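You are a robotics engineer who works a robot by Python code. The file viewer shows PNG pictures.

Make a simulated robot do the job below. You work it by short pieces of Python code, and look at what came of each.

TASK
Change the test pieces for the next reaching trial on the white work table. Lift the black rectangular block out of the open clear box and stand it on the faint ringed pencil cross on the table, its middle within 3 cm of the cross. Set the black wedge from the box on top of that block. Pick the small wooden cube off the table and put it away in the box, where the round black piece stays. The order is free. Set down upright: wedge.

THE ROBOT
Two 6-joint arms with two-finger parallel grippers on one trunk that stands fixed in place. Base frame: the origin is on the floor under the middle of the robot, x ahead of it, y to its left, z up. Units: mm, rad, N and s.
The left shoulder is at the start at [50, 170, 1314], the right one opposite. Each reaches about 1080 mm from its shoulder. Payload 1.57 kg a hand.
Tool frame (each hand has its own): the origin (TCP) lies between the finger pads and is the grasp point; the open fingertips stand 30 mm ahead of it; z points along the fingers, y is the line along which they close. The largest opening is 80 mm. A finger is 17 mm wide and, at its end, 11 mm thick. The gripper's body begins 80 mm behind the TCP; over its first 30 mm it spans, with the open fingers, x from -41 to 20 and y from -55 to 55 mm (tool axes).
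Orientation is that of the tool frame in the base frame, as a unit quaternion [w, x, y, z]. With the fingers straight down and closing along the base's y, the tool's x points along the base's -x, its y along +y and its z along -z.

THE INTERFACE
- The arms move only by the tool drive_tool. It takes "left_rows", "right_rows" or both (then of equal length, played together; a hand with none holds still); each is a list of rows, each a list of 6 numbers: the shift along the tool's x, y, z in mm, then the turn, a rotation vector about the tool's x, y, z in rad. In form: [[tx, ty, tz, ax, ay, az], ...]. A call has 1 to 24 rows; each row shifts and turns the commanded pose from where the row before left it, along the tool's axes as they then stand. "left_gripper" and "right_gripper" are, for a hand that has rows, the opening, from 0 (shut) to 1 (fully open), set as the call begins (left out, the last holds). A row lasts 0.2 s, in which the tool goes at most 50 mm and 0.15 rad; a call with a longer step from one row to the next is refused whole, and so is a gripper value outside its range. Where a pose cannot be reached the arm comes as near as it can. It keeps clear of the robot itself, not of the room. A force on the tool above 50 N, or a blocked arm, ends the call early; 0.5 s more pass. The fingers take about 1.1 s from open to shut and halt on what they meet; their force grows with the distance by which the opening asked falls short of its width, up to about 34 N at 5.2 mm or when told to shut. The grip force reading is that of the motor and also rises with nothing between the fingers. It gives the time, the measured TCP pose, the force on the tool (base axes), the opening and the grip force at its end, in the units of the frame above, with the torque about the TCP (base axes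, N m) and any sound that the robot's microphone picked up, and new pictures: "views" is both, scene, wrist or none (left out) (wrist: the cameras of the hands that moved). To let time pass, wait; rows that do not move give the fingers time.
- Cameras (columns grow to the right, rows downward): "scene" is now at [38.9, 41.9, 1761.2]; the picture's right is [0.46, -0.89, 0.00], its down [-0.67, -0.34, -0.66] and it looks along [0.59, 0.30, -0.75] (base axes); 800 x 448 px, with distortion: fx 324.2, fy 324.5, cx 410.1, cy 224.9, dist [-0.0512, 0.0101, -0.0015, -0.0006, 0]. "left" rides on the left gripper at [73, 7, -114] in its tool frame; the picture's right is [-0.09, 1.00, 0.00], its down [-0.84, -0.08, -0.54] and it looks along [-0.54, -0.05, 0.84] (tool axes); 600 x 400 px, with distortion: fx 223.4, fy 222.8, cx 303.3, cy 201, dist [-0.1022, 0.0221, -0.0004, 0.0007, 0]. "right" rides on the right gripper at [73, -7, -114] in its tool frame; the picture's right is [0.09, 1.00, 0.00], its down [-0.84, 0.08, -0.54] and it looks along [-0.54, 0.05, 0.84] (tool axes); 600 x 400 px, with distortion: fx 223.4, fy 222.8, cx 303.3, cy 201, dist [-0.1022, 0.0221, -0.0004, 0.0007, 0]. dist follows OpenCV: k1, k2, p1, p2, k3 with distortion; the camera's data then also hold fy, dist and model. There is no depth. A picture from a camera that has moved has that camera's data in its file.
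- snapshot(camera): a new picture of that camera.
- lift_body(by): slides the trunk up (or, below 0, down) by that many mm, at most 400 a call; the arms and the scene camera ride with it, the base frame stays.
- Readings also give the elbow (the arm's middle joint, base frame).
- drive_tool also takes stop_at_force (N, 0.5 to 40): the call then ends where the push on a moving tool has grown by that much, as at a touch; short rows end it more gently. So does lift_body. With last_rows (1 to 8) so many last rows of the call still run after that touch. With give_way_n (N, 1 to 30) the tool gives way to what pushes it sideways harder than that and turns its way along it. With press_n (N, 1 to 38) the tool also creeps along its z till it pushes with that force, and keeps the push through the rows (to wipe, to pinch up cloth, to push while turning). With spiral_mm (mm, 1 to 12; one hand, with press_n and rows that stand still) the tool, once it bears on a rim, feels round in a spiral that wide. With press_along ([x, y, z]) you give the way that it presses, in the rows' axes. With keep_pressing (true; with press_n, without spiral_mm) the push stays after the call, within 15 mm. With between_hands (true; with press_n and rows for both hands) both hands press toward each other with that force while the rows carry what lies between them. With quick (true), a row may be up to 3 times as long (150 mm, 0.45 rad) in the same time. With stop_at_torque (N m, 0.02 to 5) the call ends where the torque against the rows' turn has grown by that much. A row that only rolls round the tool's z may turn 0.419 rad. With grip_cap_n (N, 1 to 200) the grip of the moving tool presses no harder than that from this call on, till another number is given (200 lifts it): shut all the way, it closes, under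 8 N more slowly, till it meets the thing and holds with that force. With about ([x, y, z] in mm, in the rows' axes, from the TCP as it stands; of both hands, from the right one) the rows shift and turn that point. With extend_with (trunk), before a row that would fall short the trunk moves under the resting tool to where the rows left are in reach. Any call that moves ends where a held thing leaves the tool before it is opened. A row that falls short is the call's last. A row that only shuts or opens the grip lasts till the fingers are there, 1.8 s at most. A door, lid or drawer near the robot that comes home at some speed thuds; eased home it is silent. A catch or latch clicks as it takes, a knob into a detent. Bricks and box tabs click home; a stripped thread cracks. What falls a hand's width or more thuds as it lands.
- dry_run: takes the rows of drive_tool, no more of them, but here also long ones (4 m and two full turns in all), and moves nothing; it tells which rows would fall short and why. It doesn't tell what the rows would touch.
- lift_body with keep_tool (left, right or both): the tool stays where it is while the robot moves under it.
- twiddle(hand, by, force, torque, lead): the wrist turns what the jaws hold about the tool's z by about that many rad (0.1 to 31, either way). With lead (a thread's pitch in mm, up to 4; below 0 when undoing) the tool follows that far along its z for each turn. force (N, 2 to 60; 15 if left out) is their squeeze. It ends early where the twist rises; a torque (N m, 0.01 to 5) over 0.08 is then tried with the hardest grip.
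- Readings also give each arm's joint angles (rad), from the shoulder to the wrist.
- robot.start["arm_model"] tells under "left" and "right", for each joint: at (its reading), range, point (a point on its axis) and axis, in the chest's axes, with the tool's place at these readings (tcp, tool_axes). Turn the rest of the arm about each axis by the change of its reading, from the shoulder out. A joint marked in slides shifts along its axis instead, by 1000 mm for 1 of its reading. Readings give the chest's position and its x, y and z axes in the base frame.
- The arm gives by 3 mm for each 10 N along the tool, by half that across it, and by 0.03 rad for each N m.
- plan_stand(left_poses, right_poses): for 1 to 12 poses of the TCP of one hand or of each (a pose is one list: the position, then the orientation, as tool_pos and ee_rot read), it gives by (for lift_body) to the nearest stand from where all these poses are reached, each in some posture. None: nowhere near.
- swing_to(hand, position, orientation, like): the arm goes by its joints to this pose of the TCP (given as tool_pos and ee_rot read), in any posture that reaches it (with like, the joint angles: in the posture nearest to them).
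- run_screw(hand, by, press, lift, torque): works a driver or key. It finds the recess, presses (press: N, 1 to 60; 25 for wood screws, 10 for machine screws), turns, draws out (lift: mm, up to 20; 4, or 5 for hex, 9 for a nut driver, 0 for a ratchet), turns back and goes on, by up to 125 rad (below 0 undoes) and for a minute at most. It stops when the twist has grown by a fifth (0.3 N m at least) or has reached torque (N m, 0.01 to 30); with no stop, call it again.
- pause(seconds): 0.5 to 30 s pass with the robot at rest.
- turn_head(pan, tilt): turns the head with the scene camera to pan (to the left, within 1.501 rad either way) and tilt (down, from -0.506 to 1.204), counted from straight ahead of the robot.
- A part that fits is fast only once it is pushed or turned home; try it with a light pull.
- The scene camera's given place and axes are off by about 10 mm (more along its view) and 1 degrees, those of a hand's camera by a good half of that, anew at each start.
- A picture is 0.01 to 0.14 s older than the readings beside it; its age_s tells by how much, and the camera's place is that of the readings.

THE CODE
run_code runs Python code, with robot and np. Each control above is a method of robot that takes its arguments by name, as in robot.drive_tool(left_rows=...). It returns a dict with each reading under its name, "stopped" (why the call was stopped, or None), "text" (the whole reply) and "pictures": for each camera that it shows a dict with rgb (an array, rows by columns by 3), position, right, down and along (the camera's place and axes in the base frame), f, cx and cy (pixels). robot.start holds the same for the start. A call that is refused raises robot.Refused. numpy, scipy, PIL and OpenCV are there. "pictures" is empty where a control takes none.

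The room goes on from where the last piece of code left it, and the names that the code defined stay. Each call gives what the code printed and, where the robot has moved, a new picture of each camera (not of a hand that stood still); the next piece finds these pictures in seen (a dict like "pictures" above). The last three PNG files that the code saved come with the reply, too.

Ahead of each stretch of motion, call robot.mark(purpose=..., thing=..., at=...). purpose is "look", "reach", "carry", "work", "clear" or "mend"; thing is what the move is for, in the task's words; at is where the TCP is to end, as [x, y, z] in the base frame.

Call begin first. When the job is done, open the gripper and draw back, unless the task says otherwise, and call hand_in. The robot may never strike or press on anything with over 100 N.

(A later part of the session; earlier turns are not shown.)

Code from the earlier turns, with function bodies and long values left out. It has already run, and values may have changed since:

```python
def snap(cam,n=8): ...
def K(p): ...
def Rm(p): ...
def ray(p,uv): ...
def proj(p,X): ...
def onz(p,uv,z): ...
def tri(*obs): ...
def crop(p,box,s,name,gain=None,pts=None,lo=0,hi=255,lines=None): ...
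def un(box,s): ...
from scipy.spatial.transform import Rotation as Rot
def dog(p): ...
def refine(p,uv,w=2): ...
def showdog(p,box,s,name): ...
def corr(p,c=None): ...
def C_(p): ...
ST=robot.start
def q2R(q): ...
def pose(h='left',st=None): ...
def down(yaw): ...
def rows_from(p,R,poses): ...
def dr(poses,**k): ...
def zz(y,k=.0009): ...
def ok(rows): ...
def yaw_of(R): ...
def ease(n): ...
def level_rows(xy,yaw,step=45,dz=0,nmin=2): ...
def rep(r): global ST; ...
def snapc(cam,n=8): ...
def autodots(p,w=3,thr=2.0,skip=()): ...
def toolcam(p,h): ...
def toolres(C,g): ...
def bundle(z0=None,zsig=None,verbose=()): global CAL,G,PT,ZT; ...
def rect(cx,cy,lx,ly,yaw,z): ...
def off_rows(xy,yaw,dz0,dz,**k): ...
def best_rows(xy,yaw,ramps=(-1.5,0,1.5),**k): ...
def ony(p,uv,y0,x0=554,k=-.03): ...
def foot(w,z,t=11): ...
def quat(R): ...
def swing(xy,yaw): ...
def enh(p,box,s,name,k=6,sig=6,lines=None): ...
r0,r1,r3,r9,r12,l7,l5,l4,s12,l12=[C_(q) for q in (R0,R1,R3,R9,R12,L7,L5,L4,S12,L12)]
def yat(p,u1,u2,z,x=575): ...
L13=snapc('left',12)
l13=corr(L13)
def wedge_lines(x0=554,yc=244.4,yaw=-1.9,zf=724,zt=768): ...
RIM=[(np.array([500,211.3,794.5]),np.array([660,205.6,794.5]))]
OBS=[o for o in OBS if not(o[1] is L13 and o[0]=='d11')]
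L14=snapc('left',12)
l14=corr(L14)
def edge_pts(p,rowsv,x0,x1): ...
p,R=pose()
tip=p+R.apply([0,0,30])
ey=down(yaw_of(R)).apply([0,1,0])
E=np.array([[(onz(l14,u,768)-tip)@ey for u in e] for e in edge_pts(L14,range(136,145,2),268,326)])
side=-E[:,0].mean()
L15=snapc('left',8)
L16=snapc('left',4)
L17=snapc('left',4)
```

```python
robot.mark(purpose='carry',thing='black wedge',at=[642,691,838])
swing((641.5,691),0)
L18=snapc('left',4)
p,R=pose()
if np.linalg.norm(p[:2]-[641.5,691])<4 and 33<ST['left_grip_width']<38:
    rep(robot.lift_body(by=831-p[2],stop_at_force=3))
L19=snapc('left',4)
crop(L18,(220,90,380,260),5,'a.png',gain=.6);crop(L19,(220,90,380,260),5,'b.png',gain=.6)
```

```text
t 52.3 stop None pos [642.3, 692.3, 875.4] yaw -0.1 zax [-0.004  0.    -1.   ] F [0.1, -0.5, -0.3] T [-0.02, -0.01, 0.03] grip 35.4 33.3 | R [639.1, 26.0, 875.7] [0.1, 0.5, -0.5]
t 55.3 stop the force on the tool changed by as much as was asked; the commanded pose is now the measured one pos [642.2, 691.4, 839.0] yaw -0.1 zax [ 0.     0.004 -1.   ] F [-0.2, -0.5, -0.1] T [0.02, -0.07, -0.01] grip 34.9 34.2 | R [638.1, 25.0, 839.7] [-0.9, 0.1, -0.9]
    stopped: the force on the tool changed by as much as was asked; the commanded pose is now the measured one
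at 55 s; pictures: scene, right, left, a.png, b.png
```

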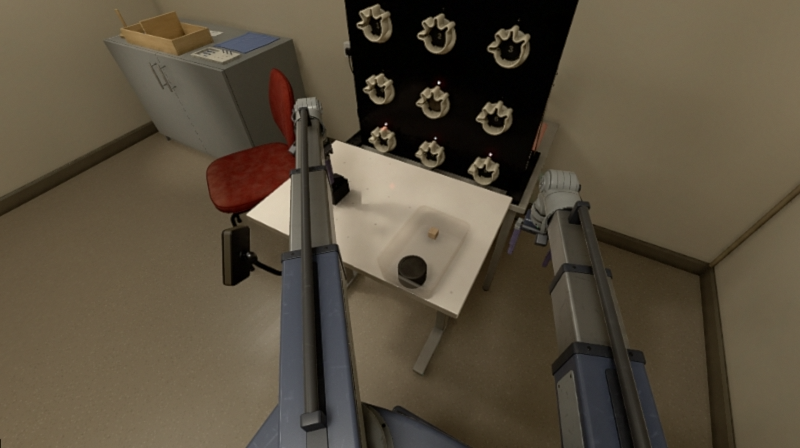

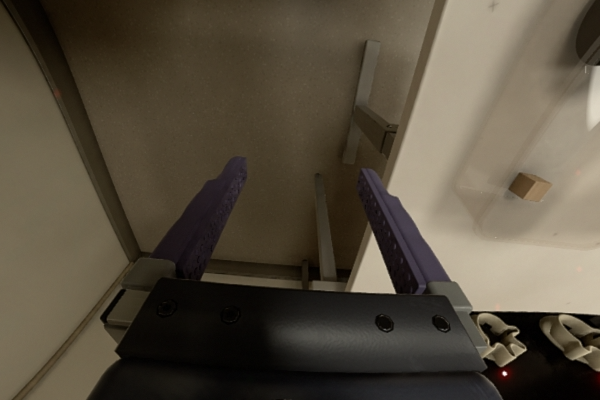

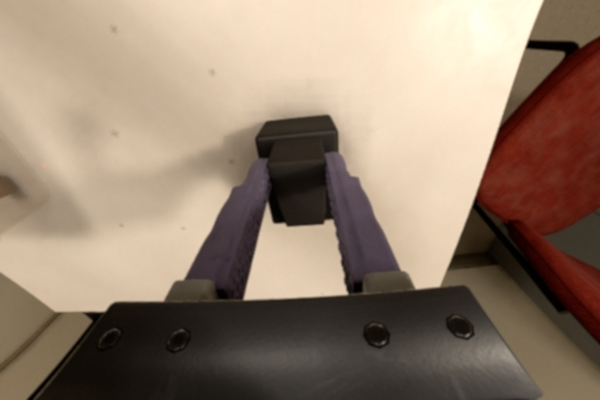

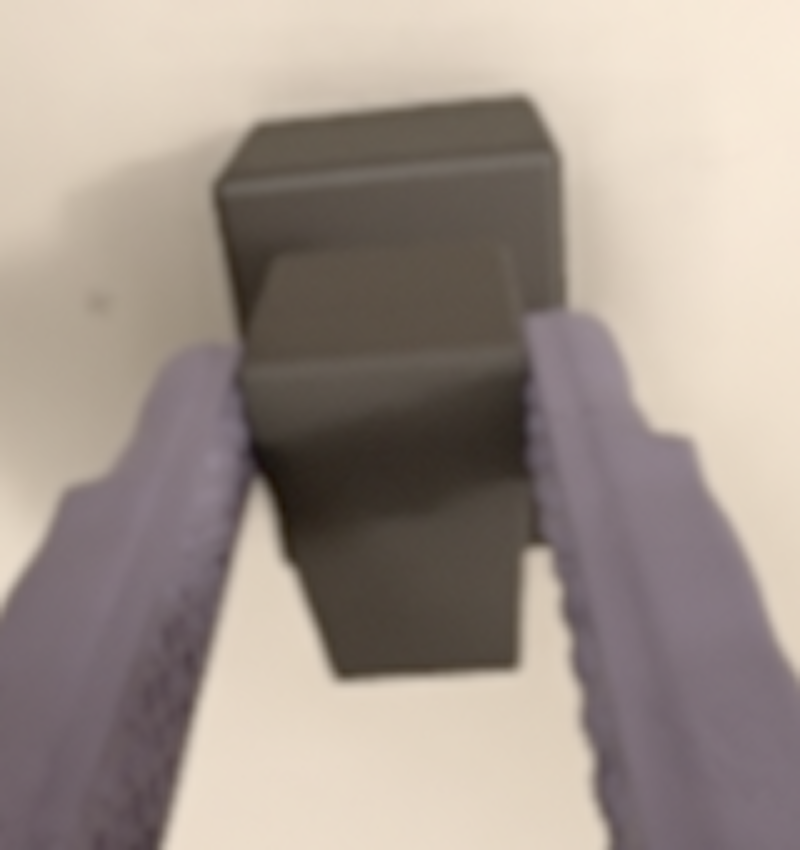

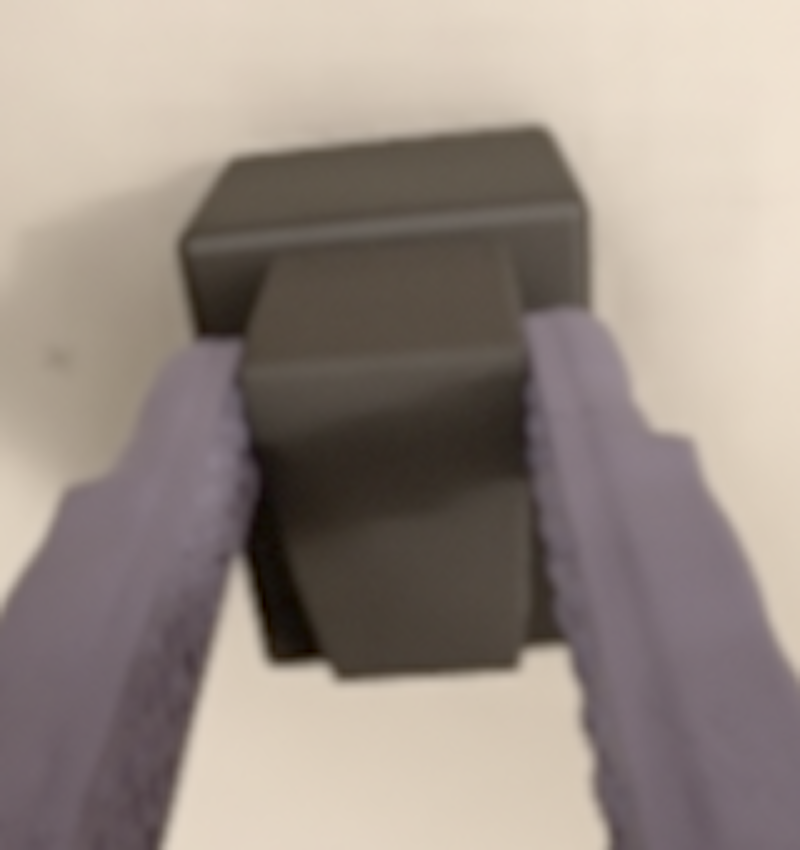

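```python
robot.mark(purpose='clear',thing='black wedge',at=[642,691,1019])
rep(robot.drive_tool(left_rows=[[0]*6],left_gripper=1))
rep(robot.lift_body(by=180))
S20,R20,L20=snapc('scene'),snapc('right'),snapc('left')
autodots(L20)
l20=corr(L20)
cx_,cy_=PT['cross'][:2]
crop(l20,(250,70,370,190),8,'a.png',gain=.6,lines=rect(cx_,cy_,88,66,0,720),pts=proj(l20,[PT['cross']]))
crop(corr(R20),(380,0,600,240),4,'b.png',gain=.6,lines=rect(573,288,262,174,-2,796))
crop(S20,(290,170,490,330),5,'c.png',gain=.7)
```

```text
t 56.4 stop None pos [640.8, 691.0, 837.7] yaw -0.0 zax [ 0.     0.002 -1.   ] F [0.8, -0.2, 0.0] T [-0.02, -0.01, 0.01] grip 80.0 0.0 | R [638.2, 24.8, 839.7] [1.0, 0.4, 0.1]
    left joints allow a turn about the tool's z of: [2.269, -3.665]
t 59.1 stop None pos [642.7, 690.7, 1019.3] yaw -0.0 zax [ 0.     0.002 -1.   ] F [0.7, 0.5, 0.0] T [-0.05, 0.0, 0.01] grip 80.0 0.0 | R [637.5, 26.2, 1019.7] [-0.5, -0.4, 0.1]
left [('d2', [-0.3, 0.2], np.float64(9.4)), ('d3', [-0.3, -0.0], np.float64(13.9)), ('d4', [-0.4, -0.3], np.float64(15.1)), ('d5', [-0.2, -0.2], np.float64(14.6)), ('d6', [-0.4, -0.0], np.float64(8.2)), ('d7', [-0.2, 0.0], np.float64(12.5)), ('d9', [0.1, 0.2], np.float64(9.9)), ('d10', [-0.0, 0.2], np.float64(12.8)), ('d11', [-0.1, 0.2], np.float64(7.0)), ('d12', [-0.0, 0.4], np.float64(7.7))]
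at 59 s; pictures: scene, right, left, a.png, b.png, c.png
```

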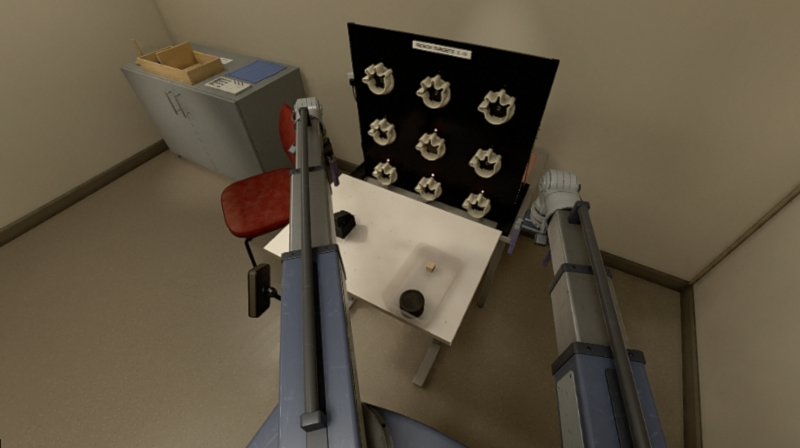

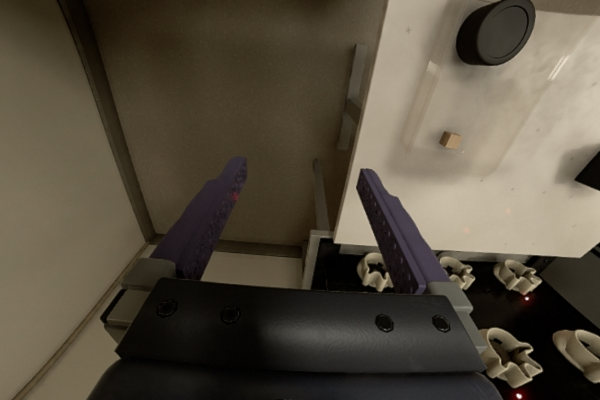

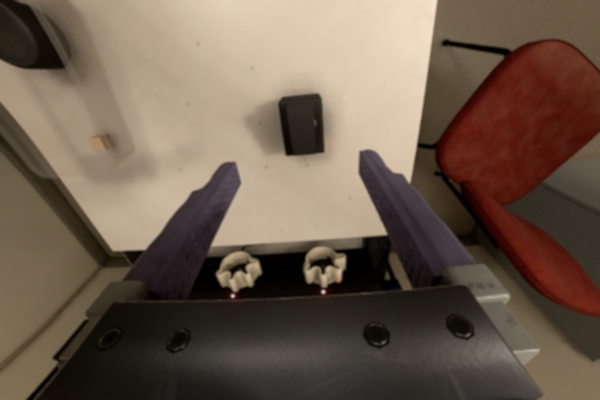

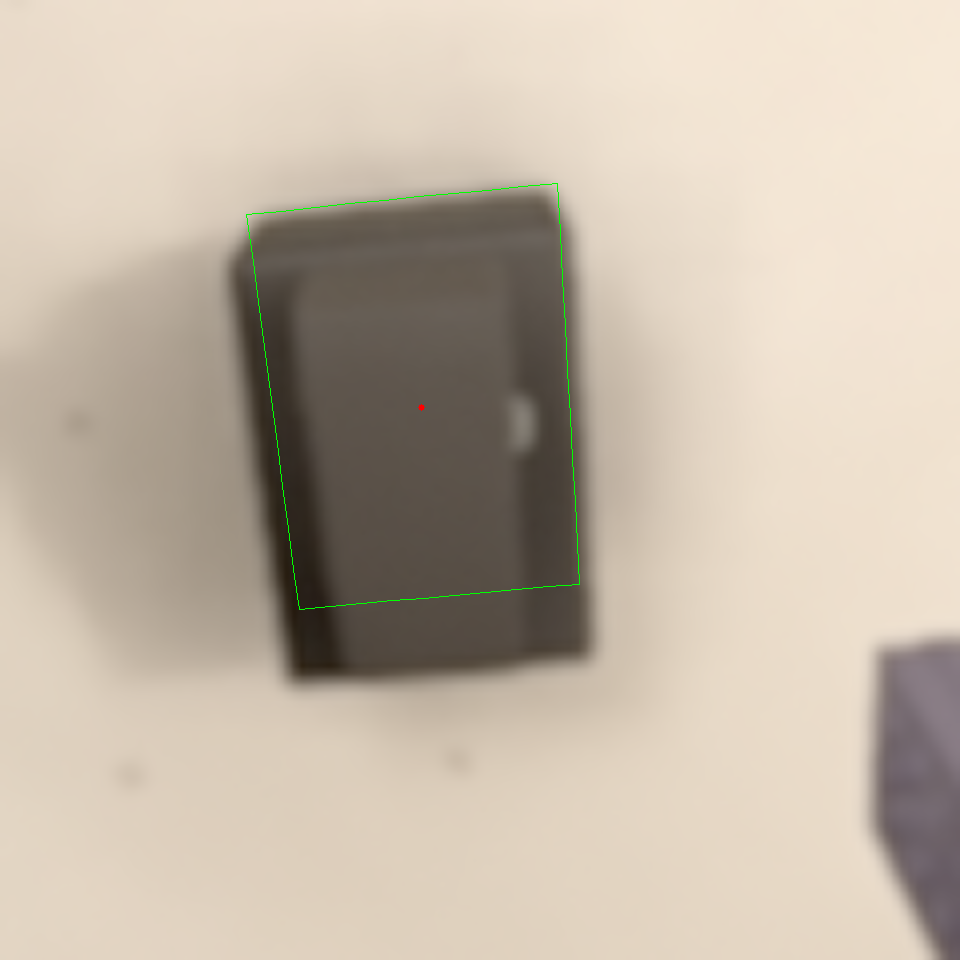

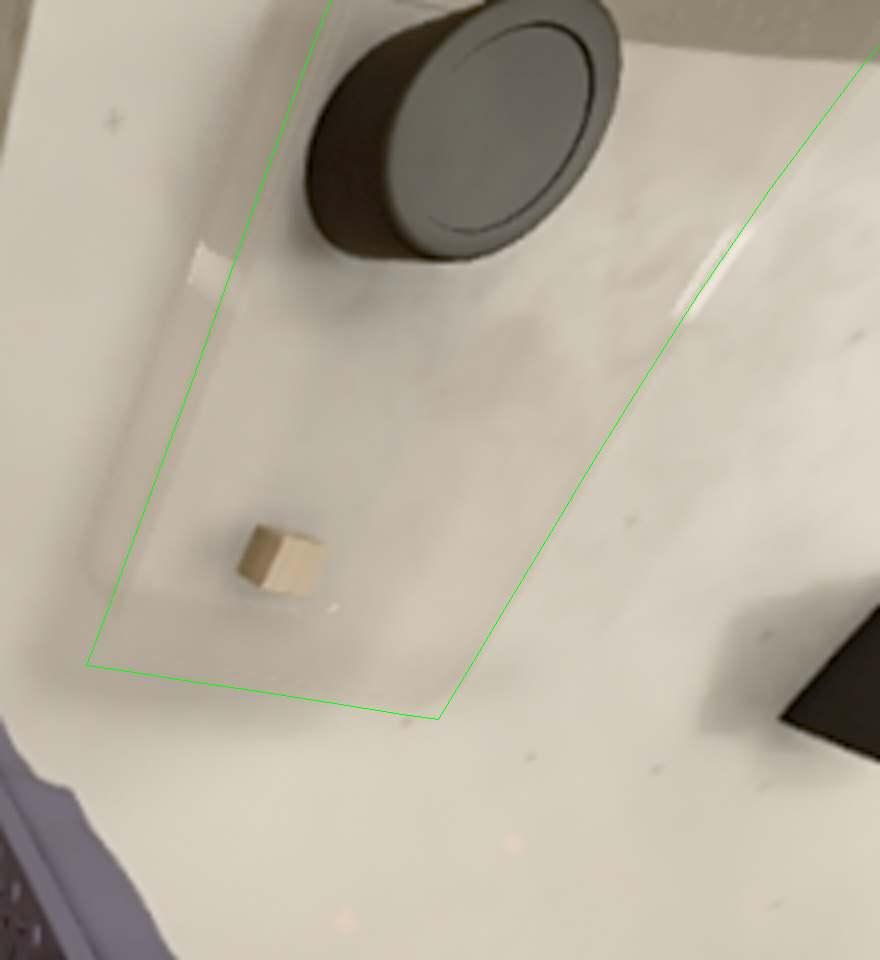

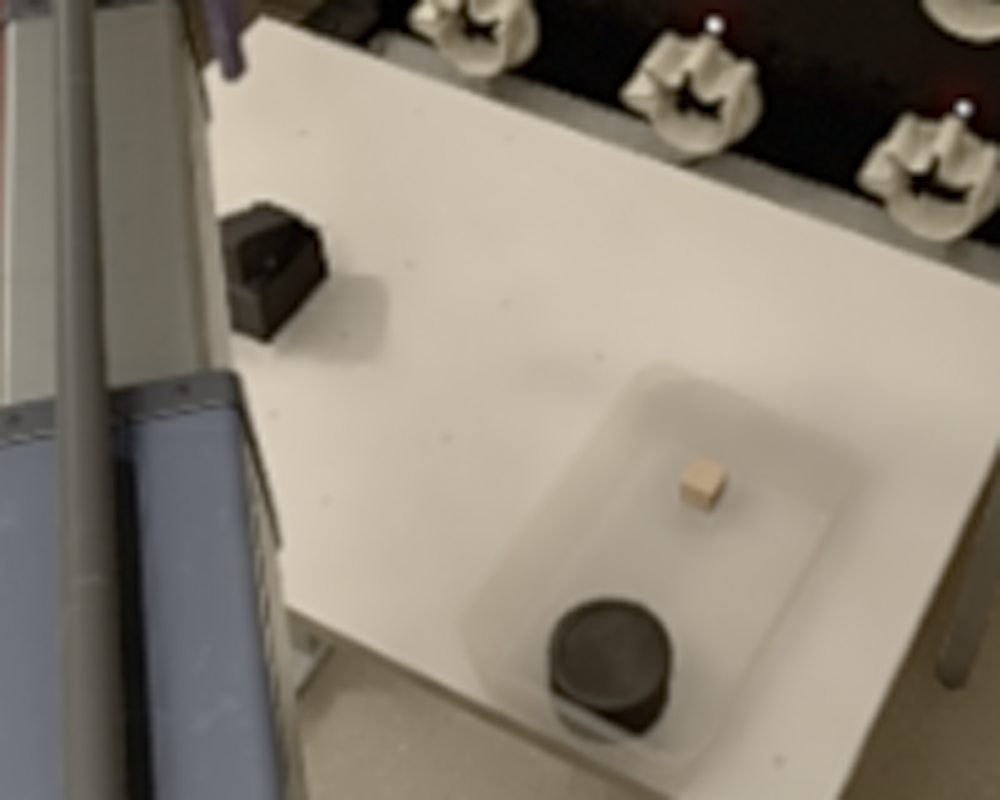

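Request:
hand_in()

```text
Handed in.
```

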